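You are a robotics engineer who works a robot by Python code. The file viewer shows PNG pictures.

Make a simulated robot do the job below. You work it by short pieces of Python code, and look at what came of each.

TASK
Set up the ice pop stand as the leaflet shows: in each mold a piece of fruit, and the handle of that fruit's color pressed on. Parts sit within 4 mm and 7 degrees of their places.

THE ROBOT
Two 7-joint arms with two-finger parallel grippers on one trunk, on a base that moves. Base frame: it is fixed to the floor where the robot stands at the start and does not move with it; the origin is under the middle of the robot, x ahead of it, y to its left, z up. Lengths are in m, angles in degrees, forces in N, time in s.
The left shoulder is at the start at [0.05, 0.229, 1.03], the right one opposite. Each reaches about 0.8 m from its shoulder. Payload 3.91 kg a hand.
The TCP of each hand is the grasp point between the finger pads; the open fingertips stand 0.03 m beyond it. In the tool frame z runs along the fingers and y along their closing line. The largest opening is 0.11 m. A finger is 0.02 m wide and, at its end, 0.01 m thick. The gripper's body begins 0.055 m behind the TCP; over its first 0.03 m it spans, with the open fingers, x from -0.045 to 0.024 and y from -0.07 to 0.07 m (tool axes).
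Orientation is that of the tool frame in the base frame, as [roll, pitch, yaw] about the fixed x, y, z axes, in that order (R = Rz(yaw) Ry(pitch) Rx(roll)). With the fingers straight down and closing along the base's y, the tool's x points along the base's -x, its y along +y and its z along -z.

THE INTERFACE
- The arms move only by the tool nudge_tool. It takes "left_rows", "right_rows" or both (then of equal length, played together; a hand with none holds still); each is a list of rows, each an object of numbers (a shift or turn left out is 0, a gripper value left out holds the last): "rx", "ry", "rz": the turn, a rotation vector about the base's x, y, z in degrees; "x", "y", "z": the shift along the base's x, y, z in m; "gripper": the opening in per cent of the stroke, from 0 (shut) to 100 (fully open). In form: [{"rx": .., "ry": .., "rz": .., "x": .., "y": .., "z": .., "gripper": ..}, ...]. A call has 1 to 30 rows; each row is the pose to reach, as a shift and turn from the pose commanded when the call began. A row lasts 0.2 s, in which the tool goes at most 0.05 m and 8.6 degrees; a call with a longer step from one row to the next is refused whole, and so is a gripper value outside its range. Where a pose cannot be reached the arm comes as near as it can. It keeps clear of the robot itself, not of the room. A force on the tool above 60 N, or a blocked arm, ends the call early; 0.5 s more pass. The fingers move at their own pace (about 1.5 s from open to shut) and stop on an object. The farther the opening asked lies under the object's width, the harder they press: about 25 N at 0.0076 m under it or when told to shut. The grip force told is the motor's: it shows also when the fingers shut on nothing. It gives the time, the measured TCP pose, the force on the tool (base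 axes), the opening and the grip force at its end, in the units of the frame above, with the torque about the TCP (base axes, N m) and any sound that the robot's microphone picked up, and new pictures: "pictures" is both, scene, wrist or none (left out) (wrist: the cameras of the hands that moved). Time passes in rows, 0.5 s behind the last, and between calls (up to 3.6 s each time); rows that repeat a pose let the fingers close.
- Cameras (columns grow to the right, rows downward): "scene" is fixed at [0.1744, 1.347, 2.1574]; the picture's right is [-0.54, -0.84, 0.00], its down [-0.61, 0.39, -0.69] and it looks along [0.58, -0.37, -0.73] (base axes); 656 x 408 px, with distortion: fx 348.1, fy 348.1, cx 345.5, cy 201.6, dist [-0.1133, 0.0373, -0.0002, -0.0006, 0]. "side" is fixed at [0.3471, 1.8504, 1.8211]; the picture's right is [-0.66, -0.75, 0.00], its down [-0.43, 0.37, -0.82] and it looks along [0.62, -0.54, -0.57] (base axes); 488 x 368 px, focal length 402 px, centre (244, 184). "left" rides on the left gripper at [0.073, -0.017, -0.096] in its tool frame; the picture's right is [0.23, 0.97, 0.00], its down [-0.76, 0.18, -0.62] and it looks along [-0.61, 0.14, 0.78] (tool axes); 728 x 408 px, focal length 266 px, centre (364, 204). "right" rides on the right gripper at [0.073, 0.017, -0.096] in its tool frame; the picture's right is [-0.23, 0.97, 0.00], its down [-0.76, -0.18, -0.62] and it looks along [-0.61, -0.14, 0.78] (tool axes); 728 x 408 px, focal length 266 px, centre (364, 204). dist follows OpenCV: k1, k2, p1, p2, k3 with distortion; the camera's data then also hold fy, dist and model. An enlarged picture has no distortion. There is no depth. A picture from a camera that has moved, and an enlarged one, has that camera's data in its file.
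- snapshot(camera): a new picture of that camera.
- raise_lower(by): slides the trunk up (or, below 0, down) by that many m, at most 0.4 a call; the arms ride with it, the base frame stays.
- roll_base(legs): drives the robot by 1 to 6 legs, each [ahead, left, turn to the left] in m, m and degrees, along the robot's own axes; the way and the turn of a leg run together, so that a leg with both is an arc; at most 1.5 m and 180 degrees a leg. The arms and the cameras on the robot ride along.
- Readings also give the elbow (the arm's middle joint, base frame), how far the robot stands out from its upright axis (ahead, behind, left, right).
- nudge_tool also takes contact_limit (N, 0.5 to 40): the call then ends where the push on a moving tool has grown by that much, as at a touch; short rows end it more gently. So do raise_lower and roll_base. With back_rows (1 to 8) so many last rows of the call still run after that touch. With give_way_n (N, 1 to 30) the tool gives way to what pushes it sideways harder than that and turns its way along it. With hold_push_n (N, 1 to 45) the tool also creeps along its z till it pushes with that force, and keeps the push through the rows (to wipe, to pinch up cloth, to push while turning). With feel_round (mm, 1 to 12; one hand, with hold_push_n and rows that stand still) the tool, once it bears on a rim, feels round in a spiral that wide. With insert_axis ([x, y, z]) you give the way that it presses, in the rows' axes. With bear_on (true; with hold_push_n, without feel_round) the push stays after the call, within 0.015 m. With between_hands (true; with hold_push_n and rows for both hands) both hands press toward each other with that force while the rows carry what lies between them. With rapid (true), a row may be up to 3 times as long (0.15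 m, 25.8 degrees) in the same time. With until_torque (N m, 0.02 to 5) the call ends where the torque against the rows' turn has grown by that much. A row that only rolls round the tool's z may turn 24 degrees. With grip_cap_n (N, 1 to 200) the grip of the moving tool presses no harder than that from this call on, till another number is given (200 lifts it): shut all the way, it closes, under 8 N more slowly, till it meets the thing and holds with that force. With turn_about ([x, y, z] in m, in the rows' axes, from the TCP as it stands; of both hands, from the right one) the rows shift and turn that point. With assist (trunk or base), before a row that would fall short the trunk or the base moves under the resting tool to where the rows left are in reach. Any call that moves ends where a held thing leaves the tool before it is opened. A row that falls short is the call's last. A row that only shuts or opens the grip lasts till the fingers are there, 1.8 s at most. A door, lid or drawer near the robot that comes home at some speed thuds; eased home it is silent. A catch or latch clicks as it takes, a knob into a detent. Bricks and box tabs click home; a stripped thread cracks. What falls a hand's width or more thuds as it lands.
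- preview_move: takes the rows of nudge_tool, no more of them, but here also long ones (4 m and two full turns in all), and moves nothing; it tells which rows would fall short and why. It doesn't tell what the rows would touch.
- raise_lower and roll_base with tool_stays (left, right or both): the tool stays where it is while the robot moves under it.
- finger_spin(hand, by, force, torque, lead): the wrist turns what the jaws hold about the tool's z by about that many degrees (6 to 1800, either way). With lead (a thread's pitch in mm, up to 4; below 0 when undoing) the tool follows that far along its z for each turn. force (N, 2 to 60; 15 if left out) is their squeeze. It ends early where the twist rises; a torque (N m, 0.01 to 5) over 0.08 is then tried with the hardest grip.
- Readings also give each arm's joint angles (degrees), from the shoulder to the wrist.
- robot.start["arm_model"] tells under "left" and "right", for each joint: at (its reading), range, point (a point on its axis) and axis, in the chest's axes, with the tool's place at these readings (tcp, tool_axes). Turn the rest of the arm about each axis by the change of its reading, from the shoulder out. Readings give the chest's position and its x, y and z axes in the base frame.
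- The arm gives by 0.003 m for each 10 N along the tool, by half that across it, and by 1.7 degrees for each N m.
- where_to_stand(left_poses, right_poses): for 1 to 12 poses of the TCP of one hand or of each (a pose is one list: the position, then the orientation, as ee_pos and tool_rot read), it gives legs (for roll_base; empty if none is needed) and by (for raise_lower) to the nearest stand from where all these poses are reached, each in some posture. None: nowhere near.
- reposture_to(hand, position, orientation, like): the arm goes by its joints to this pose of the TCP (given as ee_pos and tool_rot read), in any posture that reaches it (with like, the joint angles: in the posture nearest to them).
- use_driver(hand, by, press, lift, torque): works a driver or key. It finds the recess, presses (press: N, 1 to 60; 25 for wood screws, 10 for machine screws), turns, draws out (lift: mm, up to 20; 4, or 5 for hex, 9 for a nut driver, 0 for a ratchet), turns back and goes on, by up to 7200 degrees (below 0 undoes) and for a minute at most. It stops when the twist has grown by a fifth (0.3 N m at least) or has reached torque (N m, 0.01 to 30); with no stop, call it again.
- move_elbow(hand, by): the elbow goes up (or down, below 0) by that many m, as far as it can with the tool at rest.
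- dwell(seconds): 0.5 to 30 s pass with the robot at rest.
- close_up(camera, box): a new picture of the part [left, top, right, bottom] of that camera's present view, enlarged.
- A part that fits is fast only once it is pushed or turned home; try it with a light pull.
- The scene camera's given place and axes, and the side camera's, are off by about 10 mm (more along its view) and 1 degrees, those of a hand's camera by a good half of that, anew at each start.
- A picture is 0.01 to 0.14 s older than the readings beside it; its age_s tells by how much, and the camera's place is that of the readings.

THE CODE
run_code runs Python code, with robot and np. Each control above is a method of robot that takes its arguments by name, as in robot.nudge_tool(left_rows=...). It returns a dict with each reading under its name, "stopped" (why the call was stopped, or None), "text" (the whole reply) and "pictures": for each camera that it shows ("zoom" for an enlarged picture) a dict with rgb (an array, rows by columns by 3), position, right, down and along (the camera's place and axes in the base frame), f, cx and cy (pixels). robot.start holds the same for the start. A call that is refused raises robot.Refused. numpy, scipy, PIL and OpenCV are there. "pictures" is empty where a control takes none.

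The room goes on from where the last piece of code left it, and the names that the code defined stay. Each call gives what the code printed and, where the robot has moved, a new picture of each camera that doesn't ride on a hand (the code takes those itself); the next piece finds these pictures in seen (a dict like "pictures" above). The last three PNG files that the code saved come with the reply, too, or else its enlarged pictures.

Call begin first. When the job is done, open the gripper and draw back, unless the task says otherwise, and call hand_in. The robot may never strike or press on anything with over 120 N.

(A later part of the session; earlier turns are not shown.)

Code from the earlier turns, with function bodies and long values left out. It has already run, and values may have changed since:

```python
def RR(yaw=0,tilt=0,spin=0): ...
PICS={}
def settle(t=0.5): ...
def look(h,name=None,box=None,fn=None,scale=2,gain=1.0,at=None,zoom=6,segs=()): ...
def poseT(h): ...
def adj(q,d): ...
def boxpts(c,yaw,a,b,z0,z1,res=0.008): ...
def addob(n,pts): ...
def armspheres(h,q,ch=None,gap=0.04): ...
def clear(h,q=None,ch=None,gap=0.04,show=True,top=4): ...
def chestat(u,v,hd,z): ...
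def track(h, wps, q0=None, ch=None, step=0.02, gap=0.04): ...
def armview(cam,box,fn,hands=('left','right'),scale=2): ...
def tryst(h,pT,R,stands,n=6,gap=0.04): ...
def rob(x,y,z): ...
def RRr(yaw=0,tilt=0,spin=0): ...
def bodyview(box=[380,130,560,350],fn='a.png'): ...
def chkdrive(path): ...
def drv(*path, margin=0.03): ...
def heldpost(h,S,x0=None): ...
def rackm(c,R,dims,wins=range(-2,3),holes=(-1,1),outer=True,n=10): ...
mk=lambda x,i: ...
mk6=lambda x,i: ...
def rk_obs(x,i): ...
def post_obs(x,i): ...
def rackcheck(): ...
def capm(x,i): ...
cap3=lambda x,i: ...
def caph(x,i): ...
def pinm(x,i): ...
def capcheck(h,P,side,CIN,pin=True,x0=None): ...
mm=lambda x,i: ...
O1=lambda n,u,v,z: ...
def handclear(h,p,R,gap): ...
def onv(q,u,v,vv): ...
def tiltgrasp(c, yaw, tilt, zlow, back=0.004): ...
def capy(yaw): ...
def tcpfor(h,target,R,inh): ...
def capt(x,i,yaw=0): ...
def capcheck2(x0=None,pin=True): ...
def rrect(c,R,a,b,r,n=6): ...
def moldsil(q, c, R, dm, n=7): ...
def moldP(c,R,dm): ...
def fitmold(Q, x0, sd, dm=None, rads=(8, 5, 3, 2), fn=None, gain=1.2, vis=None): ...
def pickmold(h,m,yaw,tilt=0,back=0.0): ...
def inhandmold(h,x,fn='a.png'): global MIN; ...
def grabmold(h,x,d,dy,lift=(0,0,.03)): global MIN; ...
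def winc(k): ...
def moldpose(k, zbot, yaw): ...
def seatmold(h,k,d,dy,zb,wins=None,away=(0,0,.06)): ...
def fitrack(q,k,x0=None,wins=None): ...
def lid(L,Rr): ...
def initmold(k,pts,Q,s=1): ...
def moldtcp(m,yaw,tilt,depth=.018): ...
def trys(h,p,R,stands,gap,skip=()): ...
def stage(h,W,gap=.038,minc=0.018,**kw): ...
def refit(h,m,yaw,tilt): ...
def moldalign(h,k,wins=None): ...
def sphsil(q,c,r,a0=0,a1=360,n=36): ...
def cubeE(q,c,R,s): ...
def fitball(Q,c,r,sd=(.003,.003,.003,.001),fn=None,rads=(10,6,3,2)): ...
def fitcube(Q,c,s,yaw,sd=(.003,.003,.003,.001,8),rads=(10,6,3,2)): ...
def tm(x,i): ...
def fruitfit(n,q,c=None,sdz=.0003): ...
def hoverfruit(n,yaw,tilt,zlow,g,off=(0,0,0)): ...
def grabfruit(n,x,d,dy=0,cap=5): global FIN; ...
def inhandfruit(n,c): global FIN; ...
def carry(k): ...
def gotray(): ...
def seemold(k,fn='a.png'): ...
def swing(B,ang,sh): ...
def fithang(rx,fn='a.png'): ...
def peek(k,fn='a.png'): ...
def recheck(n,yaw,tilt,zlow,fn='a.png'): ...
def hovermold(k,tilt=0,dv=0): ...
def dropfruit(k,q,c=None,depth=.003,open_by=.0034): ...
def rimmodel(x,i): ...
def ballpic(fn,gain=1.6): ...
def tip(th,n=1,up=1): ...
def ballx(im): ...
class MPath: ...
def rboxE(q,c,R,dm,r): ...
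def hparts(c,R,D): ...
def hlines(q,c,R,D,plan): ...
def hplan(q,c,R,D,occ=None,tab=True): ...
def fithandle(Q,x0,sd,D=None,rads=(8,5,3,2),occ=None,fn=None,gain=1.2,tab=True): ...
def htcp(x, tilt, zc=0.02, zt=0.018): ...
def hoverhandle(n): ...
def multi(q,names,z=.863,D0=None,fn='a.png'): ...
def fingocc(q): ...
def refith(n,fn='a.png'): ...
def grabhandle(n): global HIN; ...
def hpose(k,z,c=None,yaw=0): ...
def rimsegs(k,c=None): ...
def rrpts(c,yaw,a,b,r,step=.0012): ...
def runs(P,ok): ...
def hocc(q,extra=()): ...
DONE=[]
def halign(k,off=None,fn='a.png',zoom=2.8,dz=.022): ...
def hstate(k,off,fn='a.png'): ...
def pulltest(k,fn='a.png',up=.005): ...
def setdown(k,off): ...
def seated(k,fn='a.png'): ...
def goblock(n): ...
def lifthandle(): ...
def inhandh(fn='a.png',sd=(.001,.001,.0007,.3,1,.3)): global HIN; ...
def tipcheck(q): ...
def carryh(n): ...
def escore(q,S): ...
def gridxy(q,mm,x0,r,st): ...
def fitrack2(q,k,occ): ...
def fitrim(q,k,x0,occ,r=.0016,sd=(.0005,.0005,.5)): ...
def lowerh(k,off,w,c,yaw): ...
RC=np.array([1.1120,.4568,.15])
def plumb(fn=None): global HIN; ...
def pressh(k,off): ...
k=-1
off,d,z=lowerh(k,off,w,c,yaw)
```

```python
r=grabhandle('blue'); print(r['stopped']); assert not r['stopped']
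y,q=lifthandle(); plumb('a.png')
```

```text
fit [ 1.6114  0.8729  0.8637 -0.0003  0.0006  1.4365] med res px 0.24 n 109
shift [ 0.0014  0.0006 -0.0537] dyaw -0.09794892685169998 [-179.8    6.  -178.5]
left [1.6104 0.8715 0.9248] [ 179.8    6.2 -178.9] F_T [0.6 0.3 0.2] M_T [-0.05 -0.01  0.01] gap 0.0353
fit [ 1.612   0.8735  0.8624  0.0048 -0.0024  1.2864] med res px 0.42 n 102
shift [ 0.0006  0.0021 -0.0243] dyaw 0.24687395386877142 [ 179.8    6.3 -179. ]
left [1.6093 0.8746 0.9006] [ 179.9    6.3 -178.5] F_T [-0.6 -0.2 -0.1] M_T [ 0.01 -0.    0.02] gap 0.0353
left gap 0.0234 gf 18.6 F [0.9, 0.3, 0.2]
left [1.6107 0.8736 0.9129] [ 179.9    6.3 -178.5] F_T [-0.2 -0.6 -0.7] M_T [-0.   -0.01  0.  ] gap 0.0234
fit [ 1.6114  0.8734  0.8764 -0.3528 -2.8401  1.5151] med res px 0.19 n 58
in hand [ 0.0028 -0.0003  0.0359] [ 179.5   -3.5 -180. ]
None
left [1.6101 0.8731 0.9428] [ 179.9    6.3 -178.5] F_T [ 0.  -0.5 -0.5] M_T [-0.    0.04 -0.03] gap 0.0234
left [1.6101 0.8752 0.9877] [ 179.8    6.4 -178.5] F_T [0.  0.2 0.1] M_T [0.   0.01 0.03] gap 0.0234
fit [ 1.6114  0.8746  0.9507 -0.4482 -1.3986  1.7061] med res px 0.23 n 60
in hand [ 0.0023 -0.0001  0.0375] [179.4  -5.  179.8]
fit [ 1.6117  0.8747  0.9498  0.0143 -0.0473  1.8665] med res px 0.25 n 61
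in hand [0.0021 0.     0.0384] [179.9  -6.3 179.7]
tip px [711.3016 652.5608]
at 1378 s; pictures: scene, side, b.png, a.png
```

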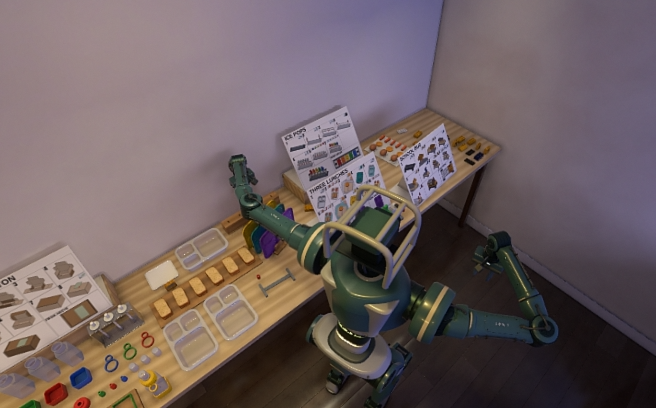

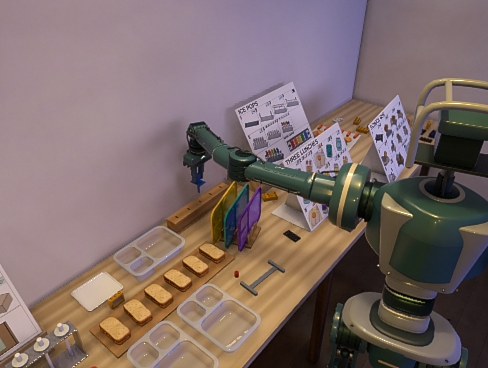

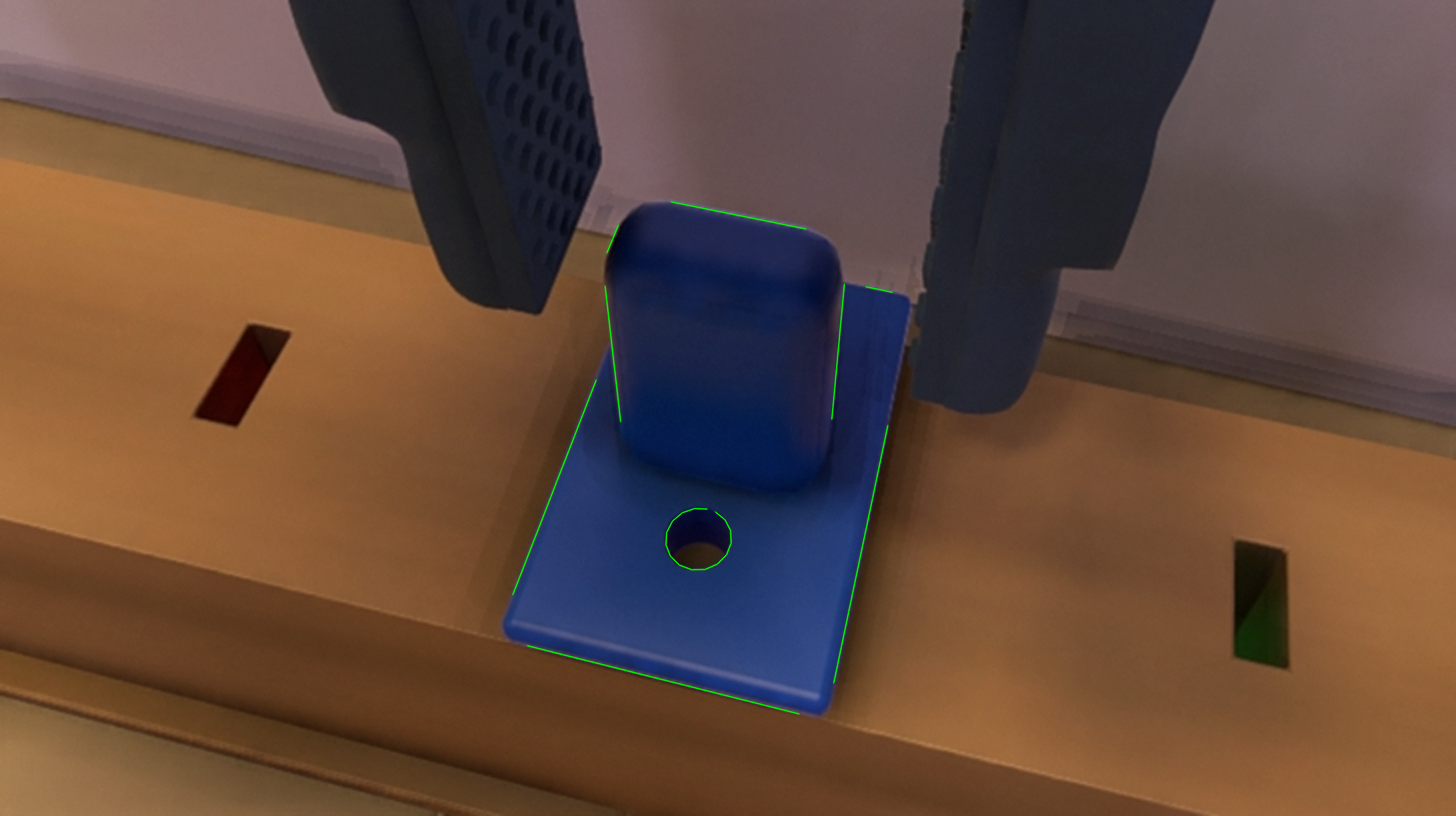

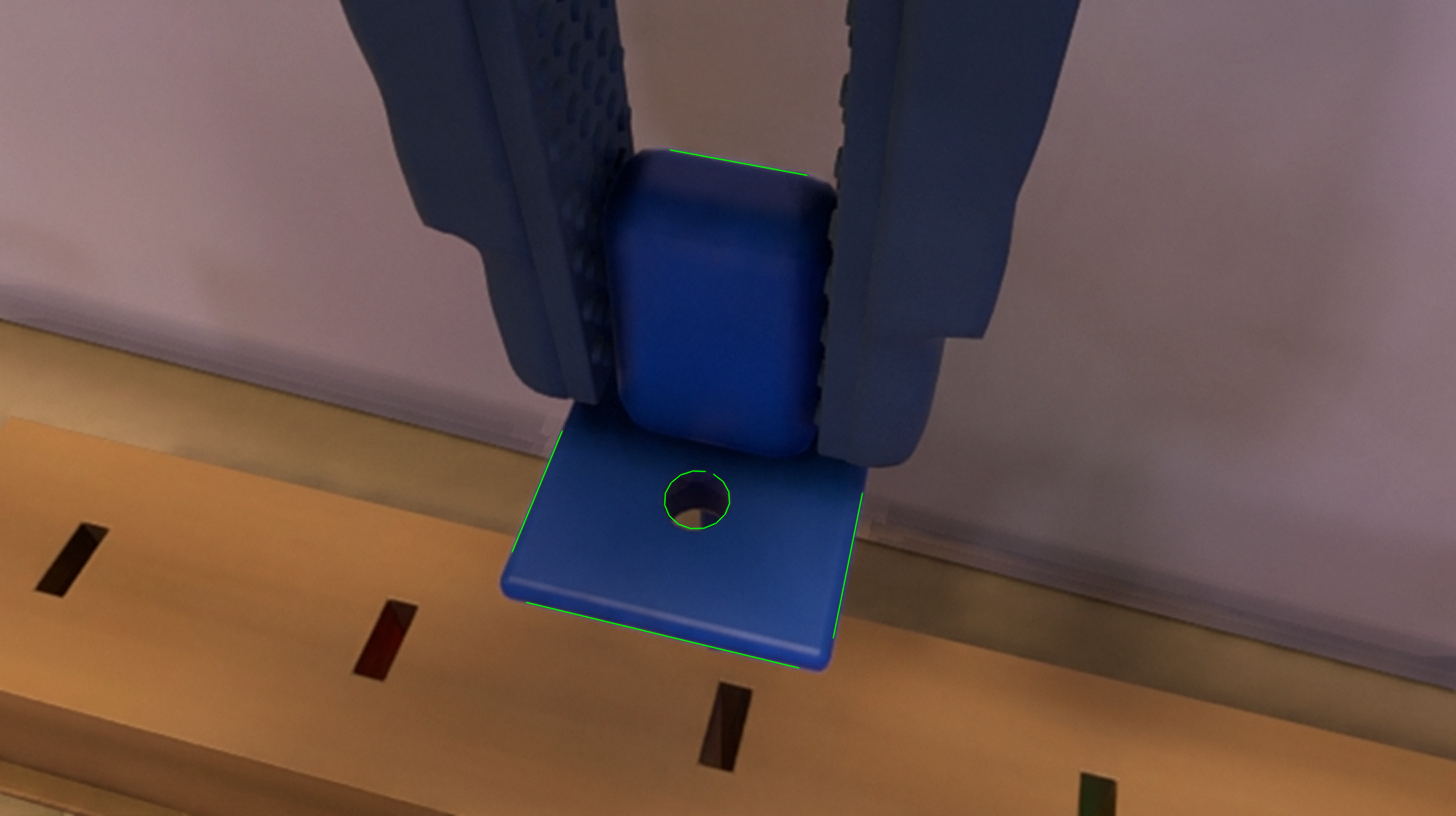

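```python
carryh('blue'); k=-2; off,w,c,yaw=halign(k,fn='a.png')
```

```text
left clear [(0.07, 'wallB', 'hand'), (0.147, 'lids', 'finger'), (0.173, 'handles', 'finger'), (0.192, 'ice', 'hand')]
   q [71.4, 100.3, -51.8, 53.9, 75.6, -99.6, 29.6] z 1.1788
left clear [(0.104, 'lids', 'finger'), (0.166, 'lunch', 'hand'), (0.207, 'wallB', 'hand'), (0.227, 'handles', 'finger')]
   q [77.4, 123.0, -64.9, 98.9, 90.8, -97.5, 54.5] z 1.1787
drive worst (0.104, 'lids', 'finger', 'left')
baseT (array([0.4659, 0.8942]), -77.10000000000001) stands [0.428, 0.295, 0.693, 0.576] chest z 1.1792
baseT (array([0.4657, 0.5199]), -77.5) stands [0.428, 0.295, 0.693, 0.576] chest z 1.1785
left clear [(0.128, 'bus', 'hand'), (0.144, 'stand', 'finger'), (0.178, 'lunch', 'finger'), (0.394, 'ice', 'finger')]
   q [72.0, 104.4, -60.4, 98.7, 89.9, -99.2, 72.1] z 1.1785
left clear [(0.077, 'stand', 'finger'), (0.099, 'bus', 'hand'), (0.145, 'lunch', 'finger'), (0.373, 'ice', 'finger')]
   q [67.8, 105.9, -69.7, 100.6, 89.6, -86.4, 73.2] z 1.1785
fit [ 1.1118  0.4567  0.3119 -0.0005] med res px 0.26 n 88
fit [1.1136 0.3651 0.1432] med res px 0.32 n 106
rim-window mm [ 1.2433  0.3863 -0.1686] need mm [2.4159 0.2739] dyaw -0.10 plate z 0.9753 axis [ 0.1031 -0.2635]
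at 1391 s; pictures: scene, side, a.png
```

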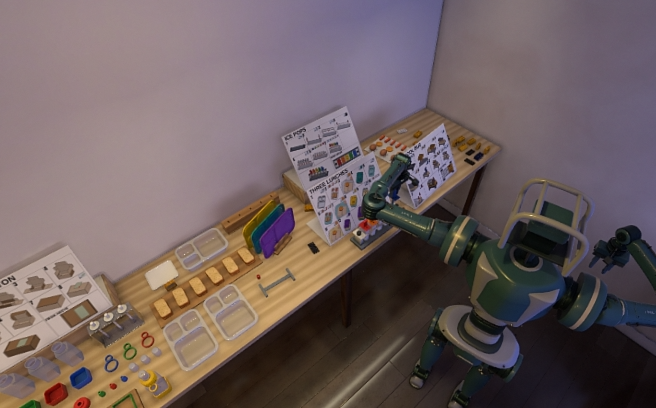

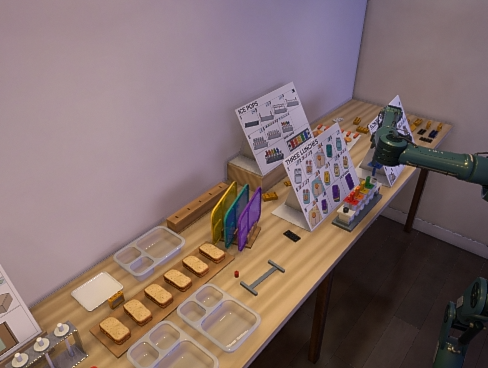

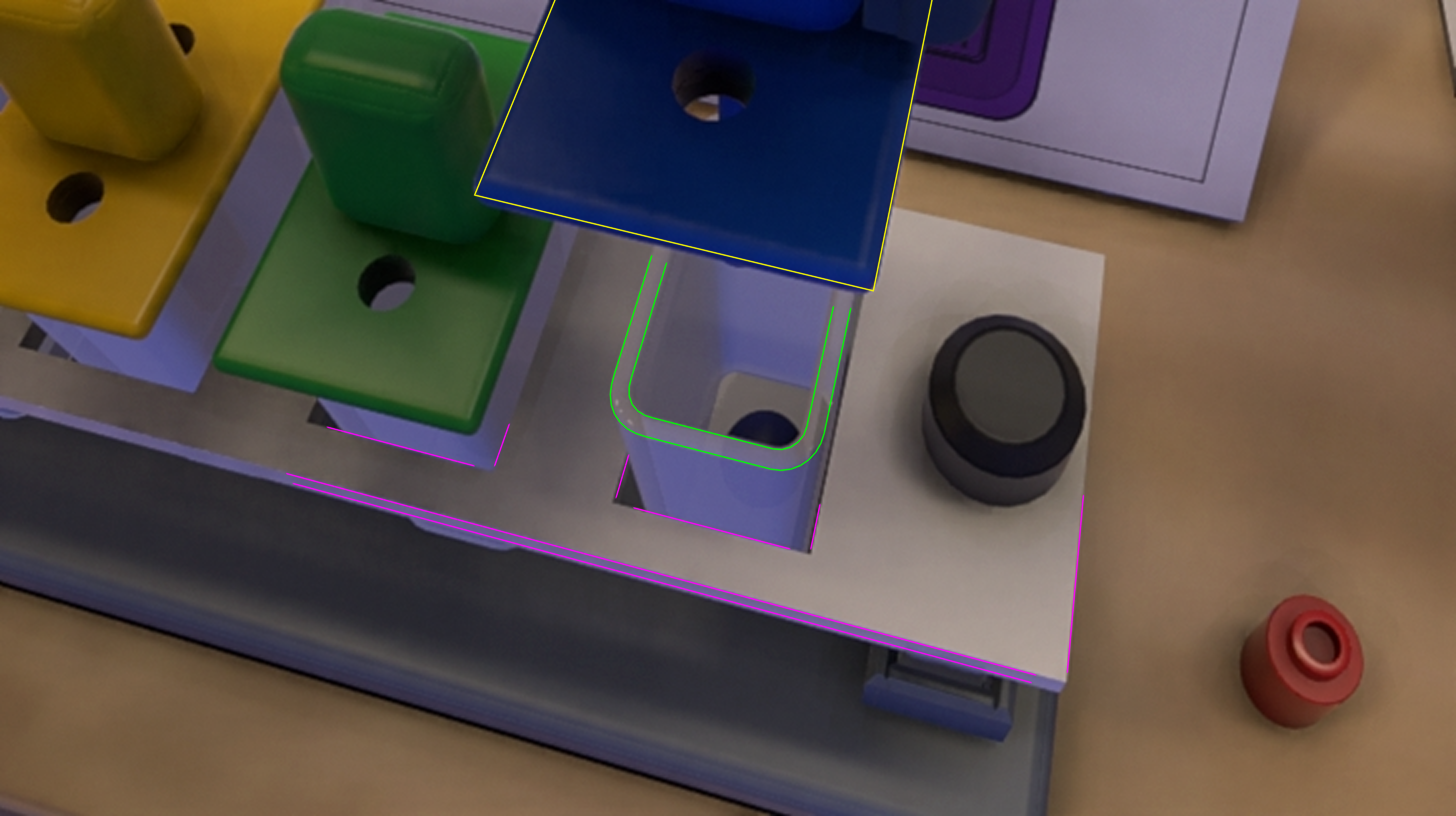

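```python
off,d,z=lowerh(k,off,w,c,yaw); print(off,d,z)
```

```text
left [1.1121 0.3642 0.9635] [179.6   6.4 179.9] F_T [-0.5  0.1  0.1] M_T [-0.02  0.02  0.01] gap 0.0234
fit [ 1.1133  0.4562  0.3181 -0.0017] med res px 0.29 n 78
fit [1.1149 0.3647 0.2094] med res px 0.20 n 41
rim-window mm [ 1.16    0.4464 -0.1087] need mm [1.0624 0.3469] dyaw -0.02 plate z 0.9271 axis [ 0.0355 -0.2682]
left [1.1128 0.3657 0.9465] [ 179.6    6.2 -180. ] F_T [-0.  -0.7  0.7] M_T [-0.01  0.02  0.04] gap 0.0234
fit [ 1.1131  0.4569  0.3427 -0.0011] med res px 0.25 n 75
need mm [ 0.0787 -0.778 ] plate z 0.9100 F [0.4 1.  0.1] M [ 0.028 -0.015  0.   ]
STOPPED: stopped in row 11 (left hand): the force on the tool changed by as much as was asked; the commanded pose now lies on the row's line, as far along as the tool got
left [1.1135 0.3648 0.9406] [179.7   6.3 179.9] F_T [ 0.6 -0.1  1. ] M_T [ 0.02 -0.    0.  ] gap 0.0234
fit [ 1.1129  0.4565  0.3927 -0.0013] med res px 0.28 n 73
need mm [ 0.2726 -0.1114] plate z 0.9032 F [ 0.5 -0.3  0.9] M [-0.01   0.002  0.01 ]
[ 0.0012  0.0004 -0.1387] [ 0.0003 -0.0001] 0.9031573328278193
at 1402 s; pictures: scene, side, b.png, a.png
```

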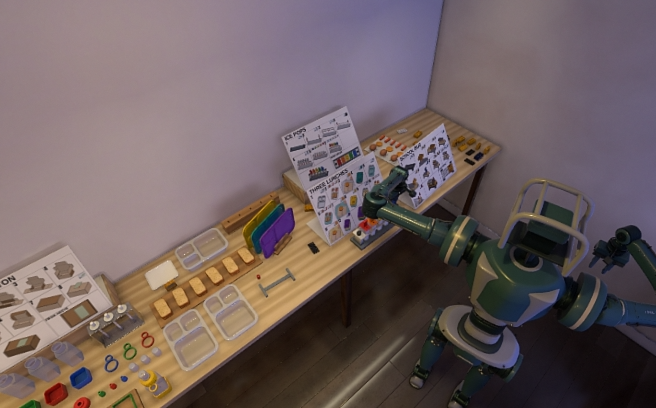

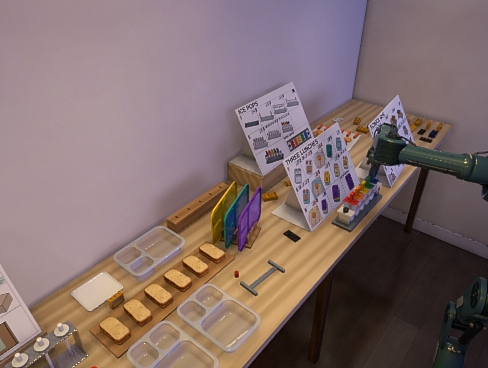

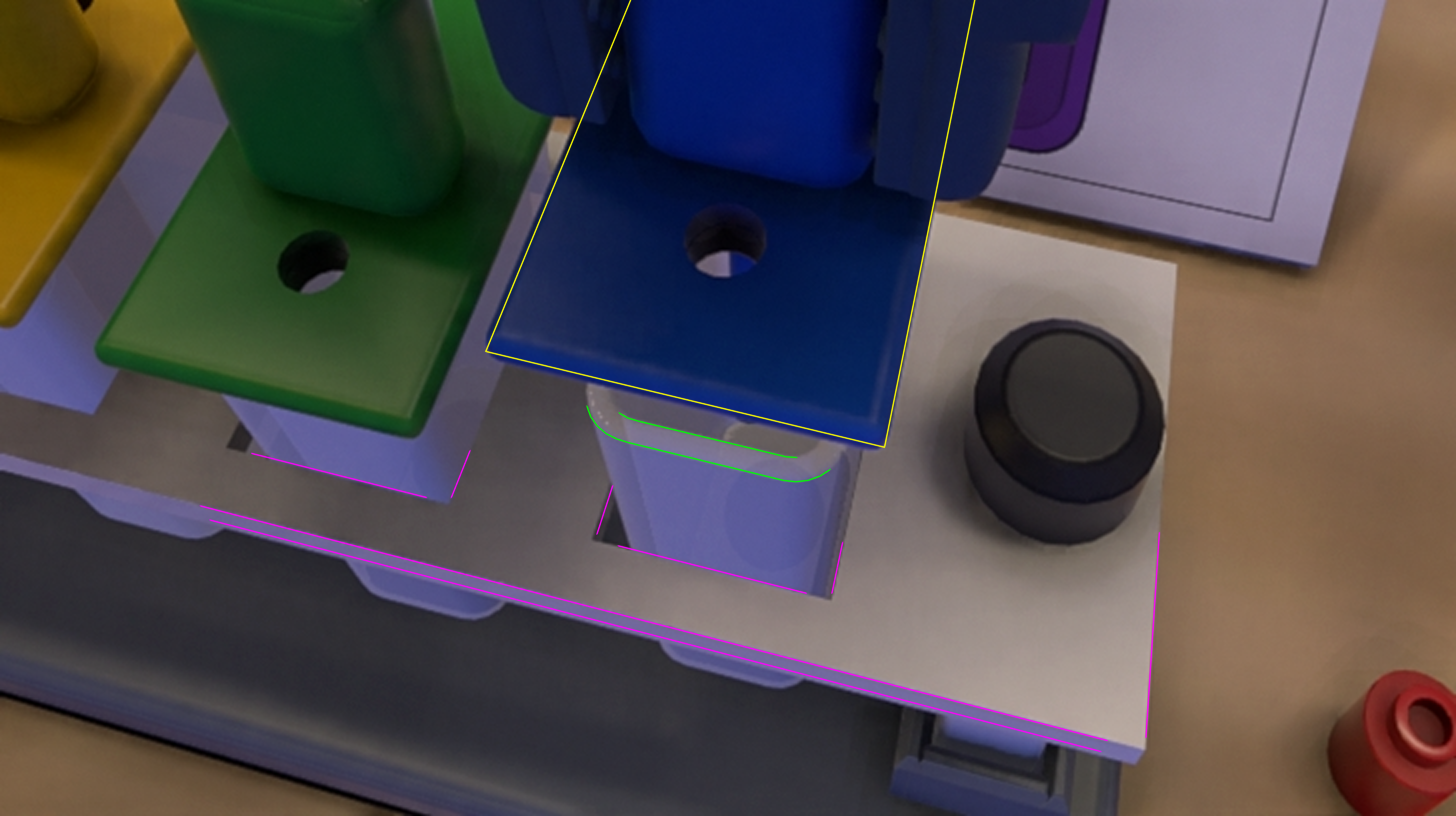

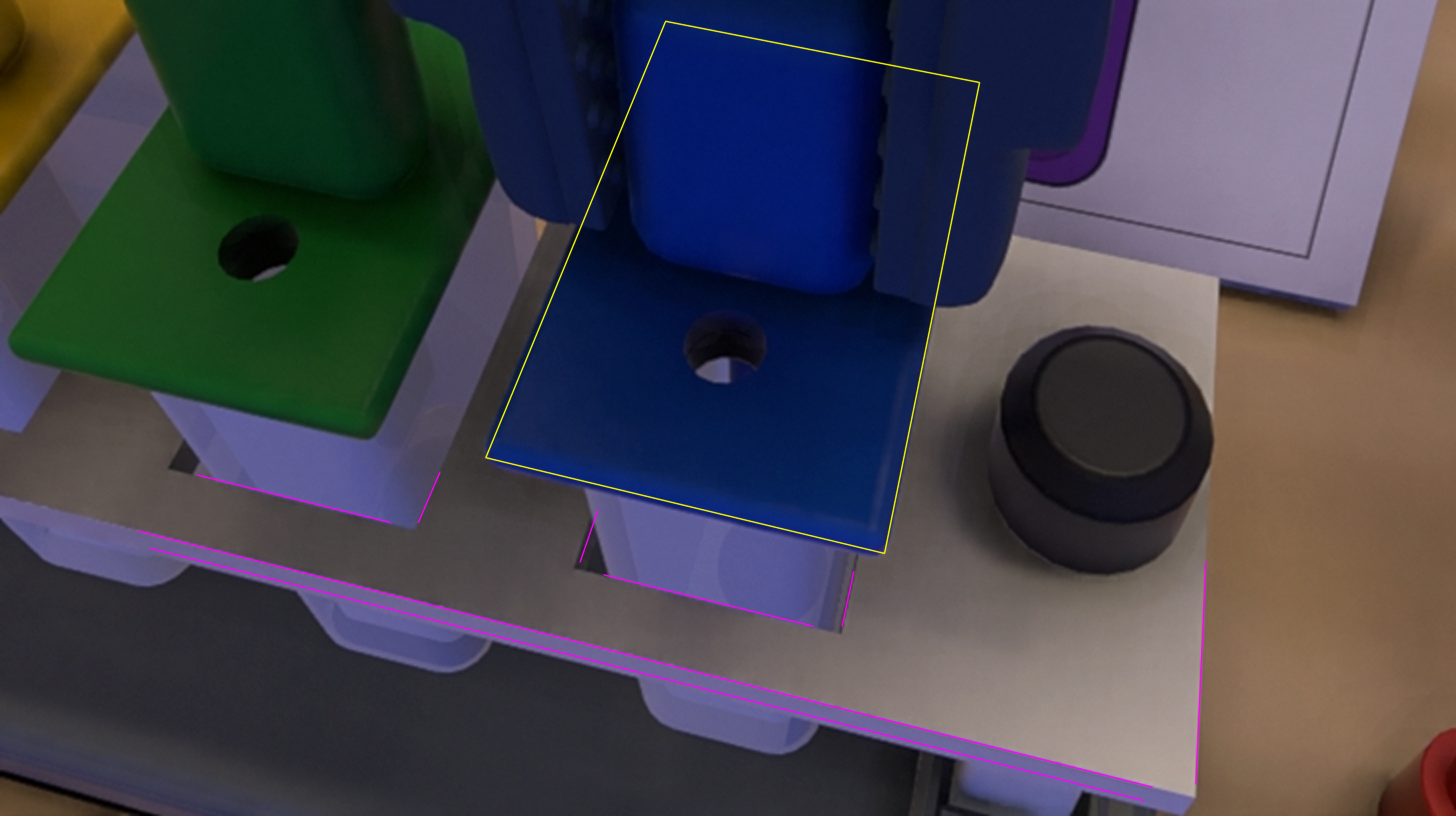

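```python
pressh(k,off)
```

```text
STOPPED: stopped in row 16 (left hand): the force on the tool changed by as much as was asked; the commanded pose now lies on the row's line, as far along as the tool got
left [1.1118 0.3643 0.9404] [179.7   6.1 179.9] F_T [ 0.2 -0.5  3.5] M_T [-0.05  0.06 -0.02] gap 0.0234
fit [ 1.1117  0.4562  0.3312 -0.0008] med res px 0.27 n 67
need mm [-0.3057  0.2618] plate z 0.9029 F [-0.1 -0.3  3.7] M [-0.025  0.034  0.01 ]
left [1.113  0.3656 0.9433] [179.7   6.3 179.9] F_T [-0.7 -0.2  0.1] M_T [ 0.03 -0.01 -0.02] gap 0.0234
at 1409 s; pictures: scene, side, a.png
```

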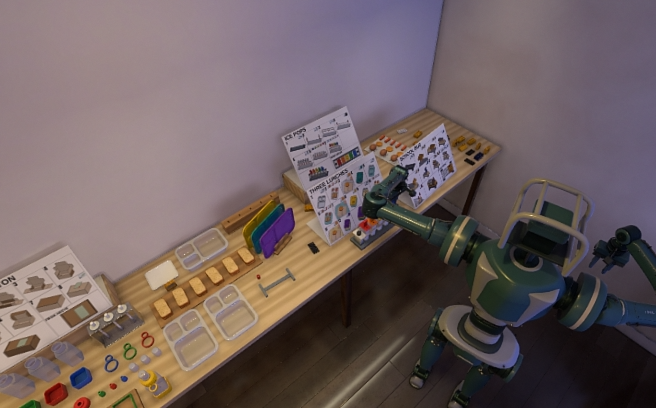

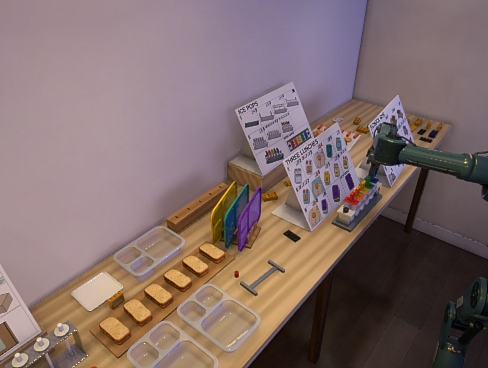

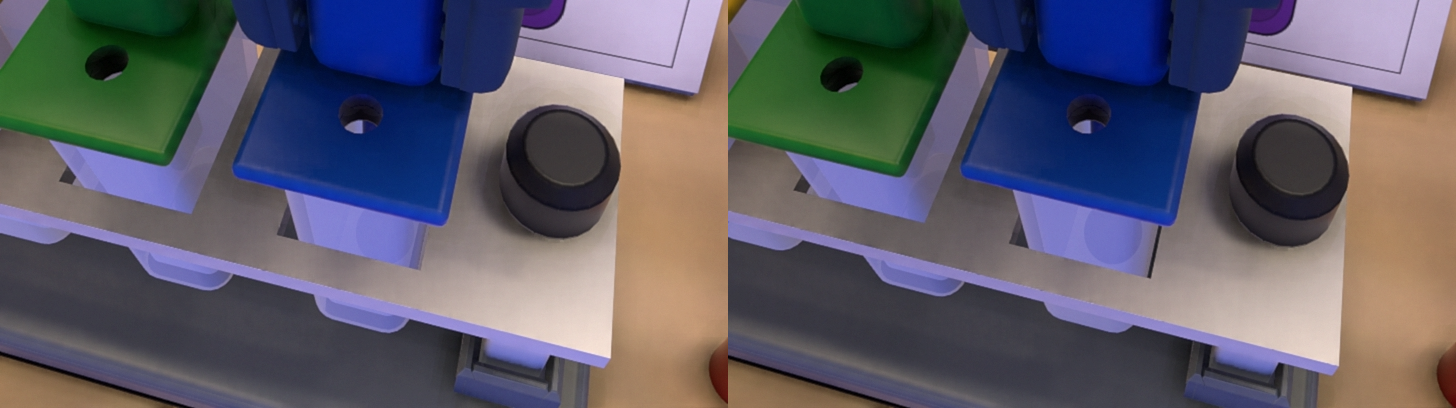

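```python
setdown(k,np.array([.0003,0,0])); seated(k,'b.png'); DONE.append(k); print(DONE)
```

```text
fit [ 1.1119  0.4571  0.3199 -0.0008] med res px 0.27 n 74
need mm [-1.4727 -0.8016] plate z 0.9060 F [-0.1 -0.5 -0.1] M [ 0.028 -0.015 -0.01 ]
STOPPED: stopped in row 10 (left hand): the force on the tool changed by as much as was asked; the commanded pose now lies on the row's line, as far along as the tool got
left [1.1116 0.3641 0.9404] [179.6   6.3 179.9] F_T [ 0.3 -0.2  0.7] M_T [ 0.02 -0.02  0.01] gap 0.0234
left gap 0.0332 gf 0.0 F [0.1, -0.5, -0.7]
left [1.1111 0.3643 0.9899] [179.6   6.2 179.8] F_T [-0.  -0.2 -0.3] M_T [ 0.02 -0.   -0.03] gap 0.0332
fit [ 1.1121  0.457   0.3035 -0.0009] med res px 0.28 n 78
fit [ 1.113   0.3659  0.9034  0.1712 -0.0949  0.2365] med res px 0.20 n 105
handle - window mm [0.4 0.9] z 0.9034 tilt [ 0.2 -0.1] yaw -0.1
[2, 1, 0, -1, -2]
at 1416 s; pictures: scene, side, b.png
```

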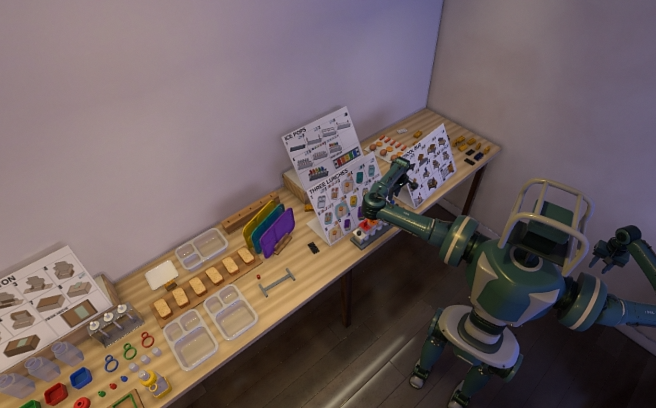

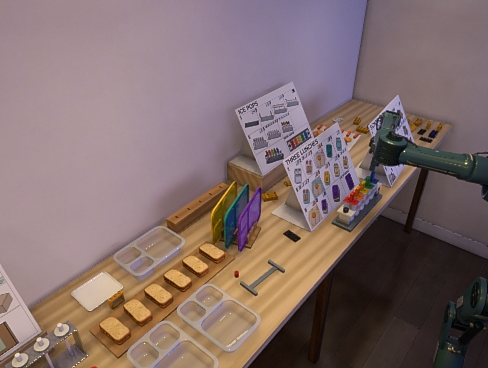

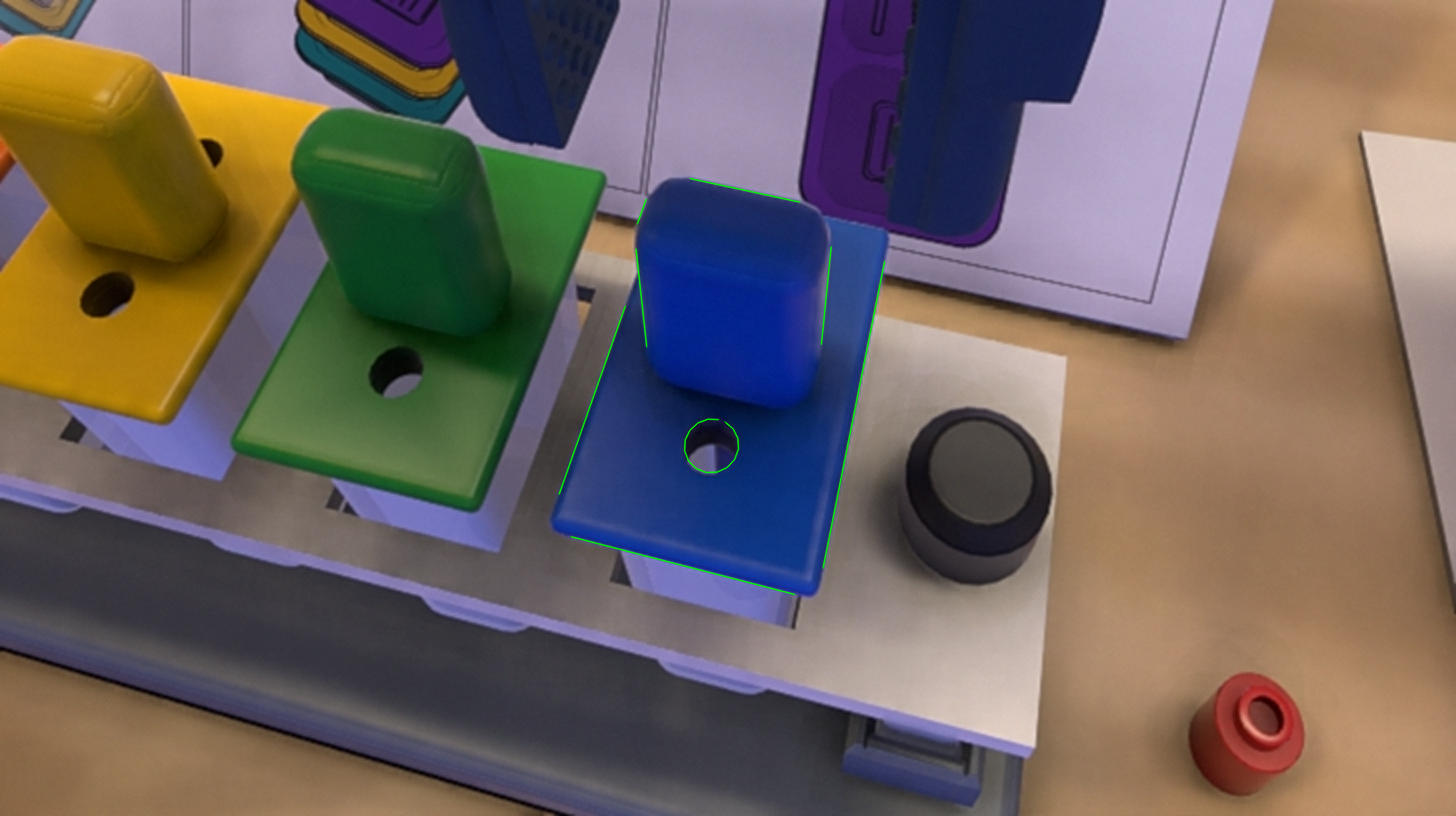

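```python
addob('seatedh',boxpts((RC[0],RC[1]),RC[2],.056,.23,.90,.944))
p,_=poseT('left')
stage('left',[((p[0],p[1],1.05),RR(0,6)),((1.03,0.44,1.06),RR(0,15))],gap=.036);settle()
q=look('left','fin1',at=np.array([RC[0],RC[1],.87]),zoom=1.8,fn='a.png')
print(list(PICS.keys()))
```

```text
left clear [(0.074, 'seatedh', 'finger'), (0.111, 'bus', 'hand'), (0.116, 'stand', 'finger'), (0.163, 'lunch', 'finger')]
   q [69.1, 105.3, -63.6, 98.8, 90.8, -93.4, 71.8] z 1.1786
left clear [(0.095, 'seatedh', 'finger'), (0.136, 'stand', 'finger'), (0.228, 'bus', 'finger'), (0.236, 'lunch', 'finger')]
   q [74.8, 126.6, -68.9, 129.3, 87.8, -88.7, 81.7] z 1.1821
['L0', 'L1', 'L2', 'L3', 'L4', 'b1', 'sL1', 'sR1', 'b2', 'sL2', 'sR2', 'k1', 'k2', 'k3', 'p1a', 'mAa', 'mBa', 'rRa', 'p1b', 'mAb', 'rLb', 'k4', 'p1c', 'p1d', 'i1', 'i2', 'i3', 'i4', 'i5', 'r1', 'r2', 'r3', 'p2b', 'p2c', 'c2a', 'p2d', 'c2b', 'i6', 'rk1', 'rk2', 'o0', 'o1', 'o2', 'o3', 'o4', 'o5', 'c1a', 'c1b', 'c1c', 'c1d', 'cc', 'cc1', 'leg1', 'leg2', 'c2c', 'c2d', 'c2e', 'c2f', 'cc2', 'cc3', 'cc4', 'cc5', 'mm', 'mh', 'rk', 'ms', 'v1', 'v2', 'v3', 'Ca', 'Ha', 'Cb', 'Db', 'Hb', 'Da', 'Ea', 'Hc', 'd0', 'c0', 'c1', 'f0', 'f1', 't0', 't0z', 't1z', 't2z', 'fh', 'fg', 'fi', 'mo', 'fd', 'fe', 'pk', 'hang', 'hang2', 'hang3', 'hang4', 'pkr', 'pkb', 'bm', 'bb', 'h1', 'h2', 'hh', 'hi', 'hs', 'hm', 'ha', 'hz', 'fin1']
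at 1419 s; pictures: scene, side, a.png
```

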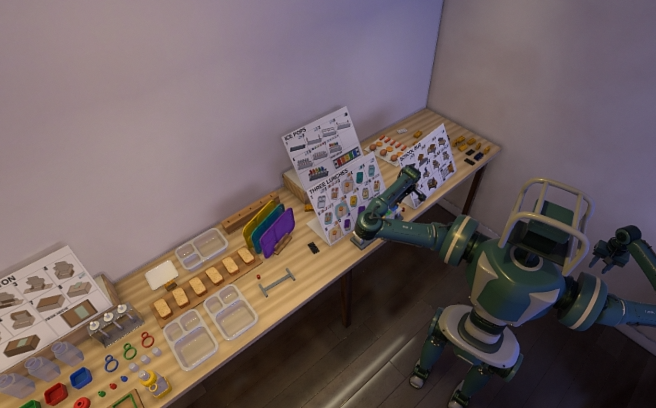

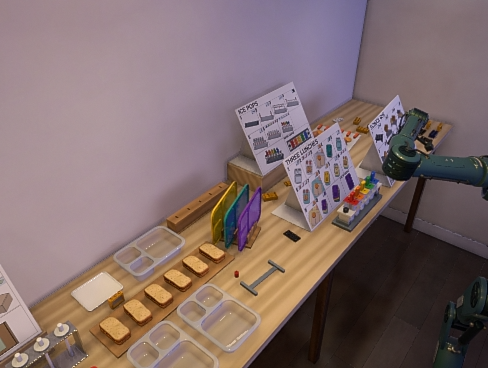

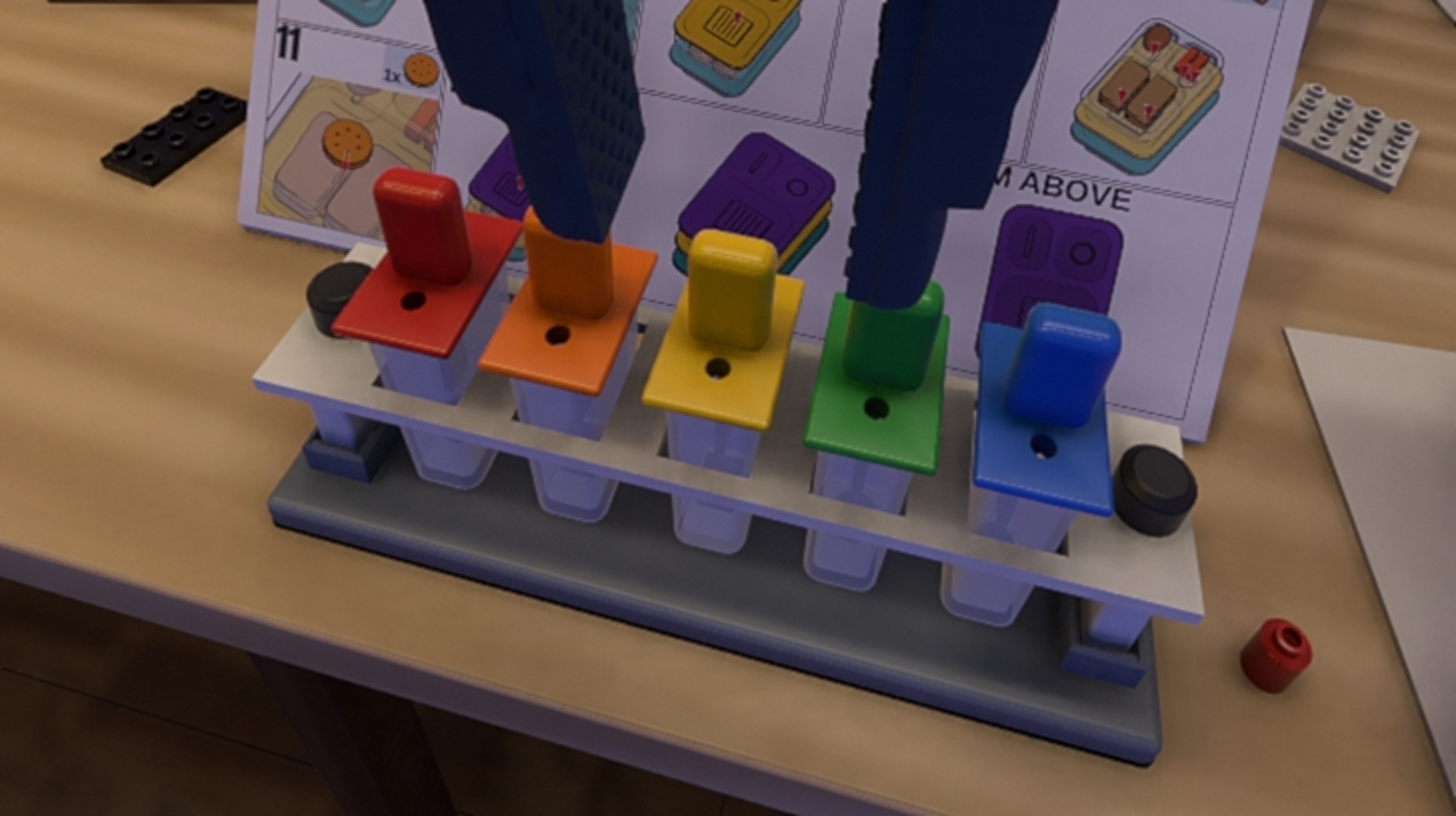

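```python
from PIL import Image
for n in ['L0','L1','L2','L3','L4','leg1','leg2']:
    print(n,PICS[n]['rgb'].shape,PICS[n]['f'])
ims=[PICS[n]['rgb'] for n in ['L1','L2','L3','L4']]
try:
    Image.fromarray(np.vstack([np.hstack(ims[:2]),np.hstack(ims[2:])])).save('a.png')
except Exception as e: print(e)
Image.fromarray(PICS['L0']['rgb']).resize((1456,816),Image.LANCZOS).save('b.png')
s0=robot.start['pictures']['scene']['rgb'];s1=seen['scene']['rgb']
Image.fromarray(np.vstack([s0,s1])).resize((1312,1632),Image.LANCZOS).save('c.png')
```

```text
L0 (408, 728, 3) 266.0
L1 (408, 728, 3) 266.0
L2 (408, 728, 3) 266.0
L3 (408, 728, 3) 266.0
L4 (408, 728, 3) 266.0
leg1 (408, 728, 3) 266.0
leg2 (408, 728, 3) 266.0
at 1419 s; pictures: a.png, b.png, c.png
```

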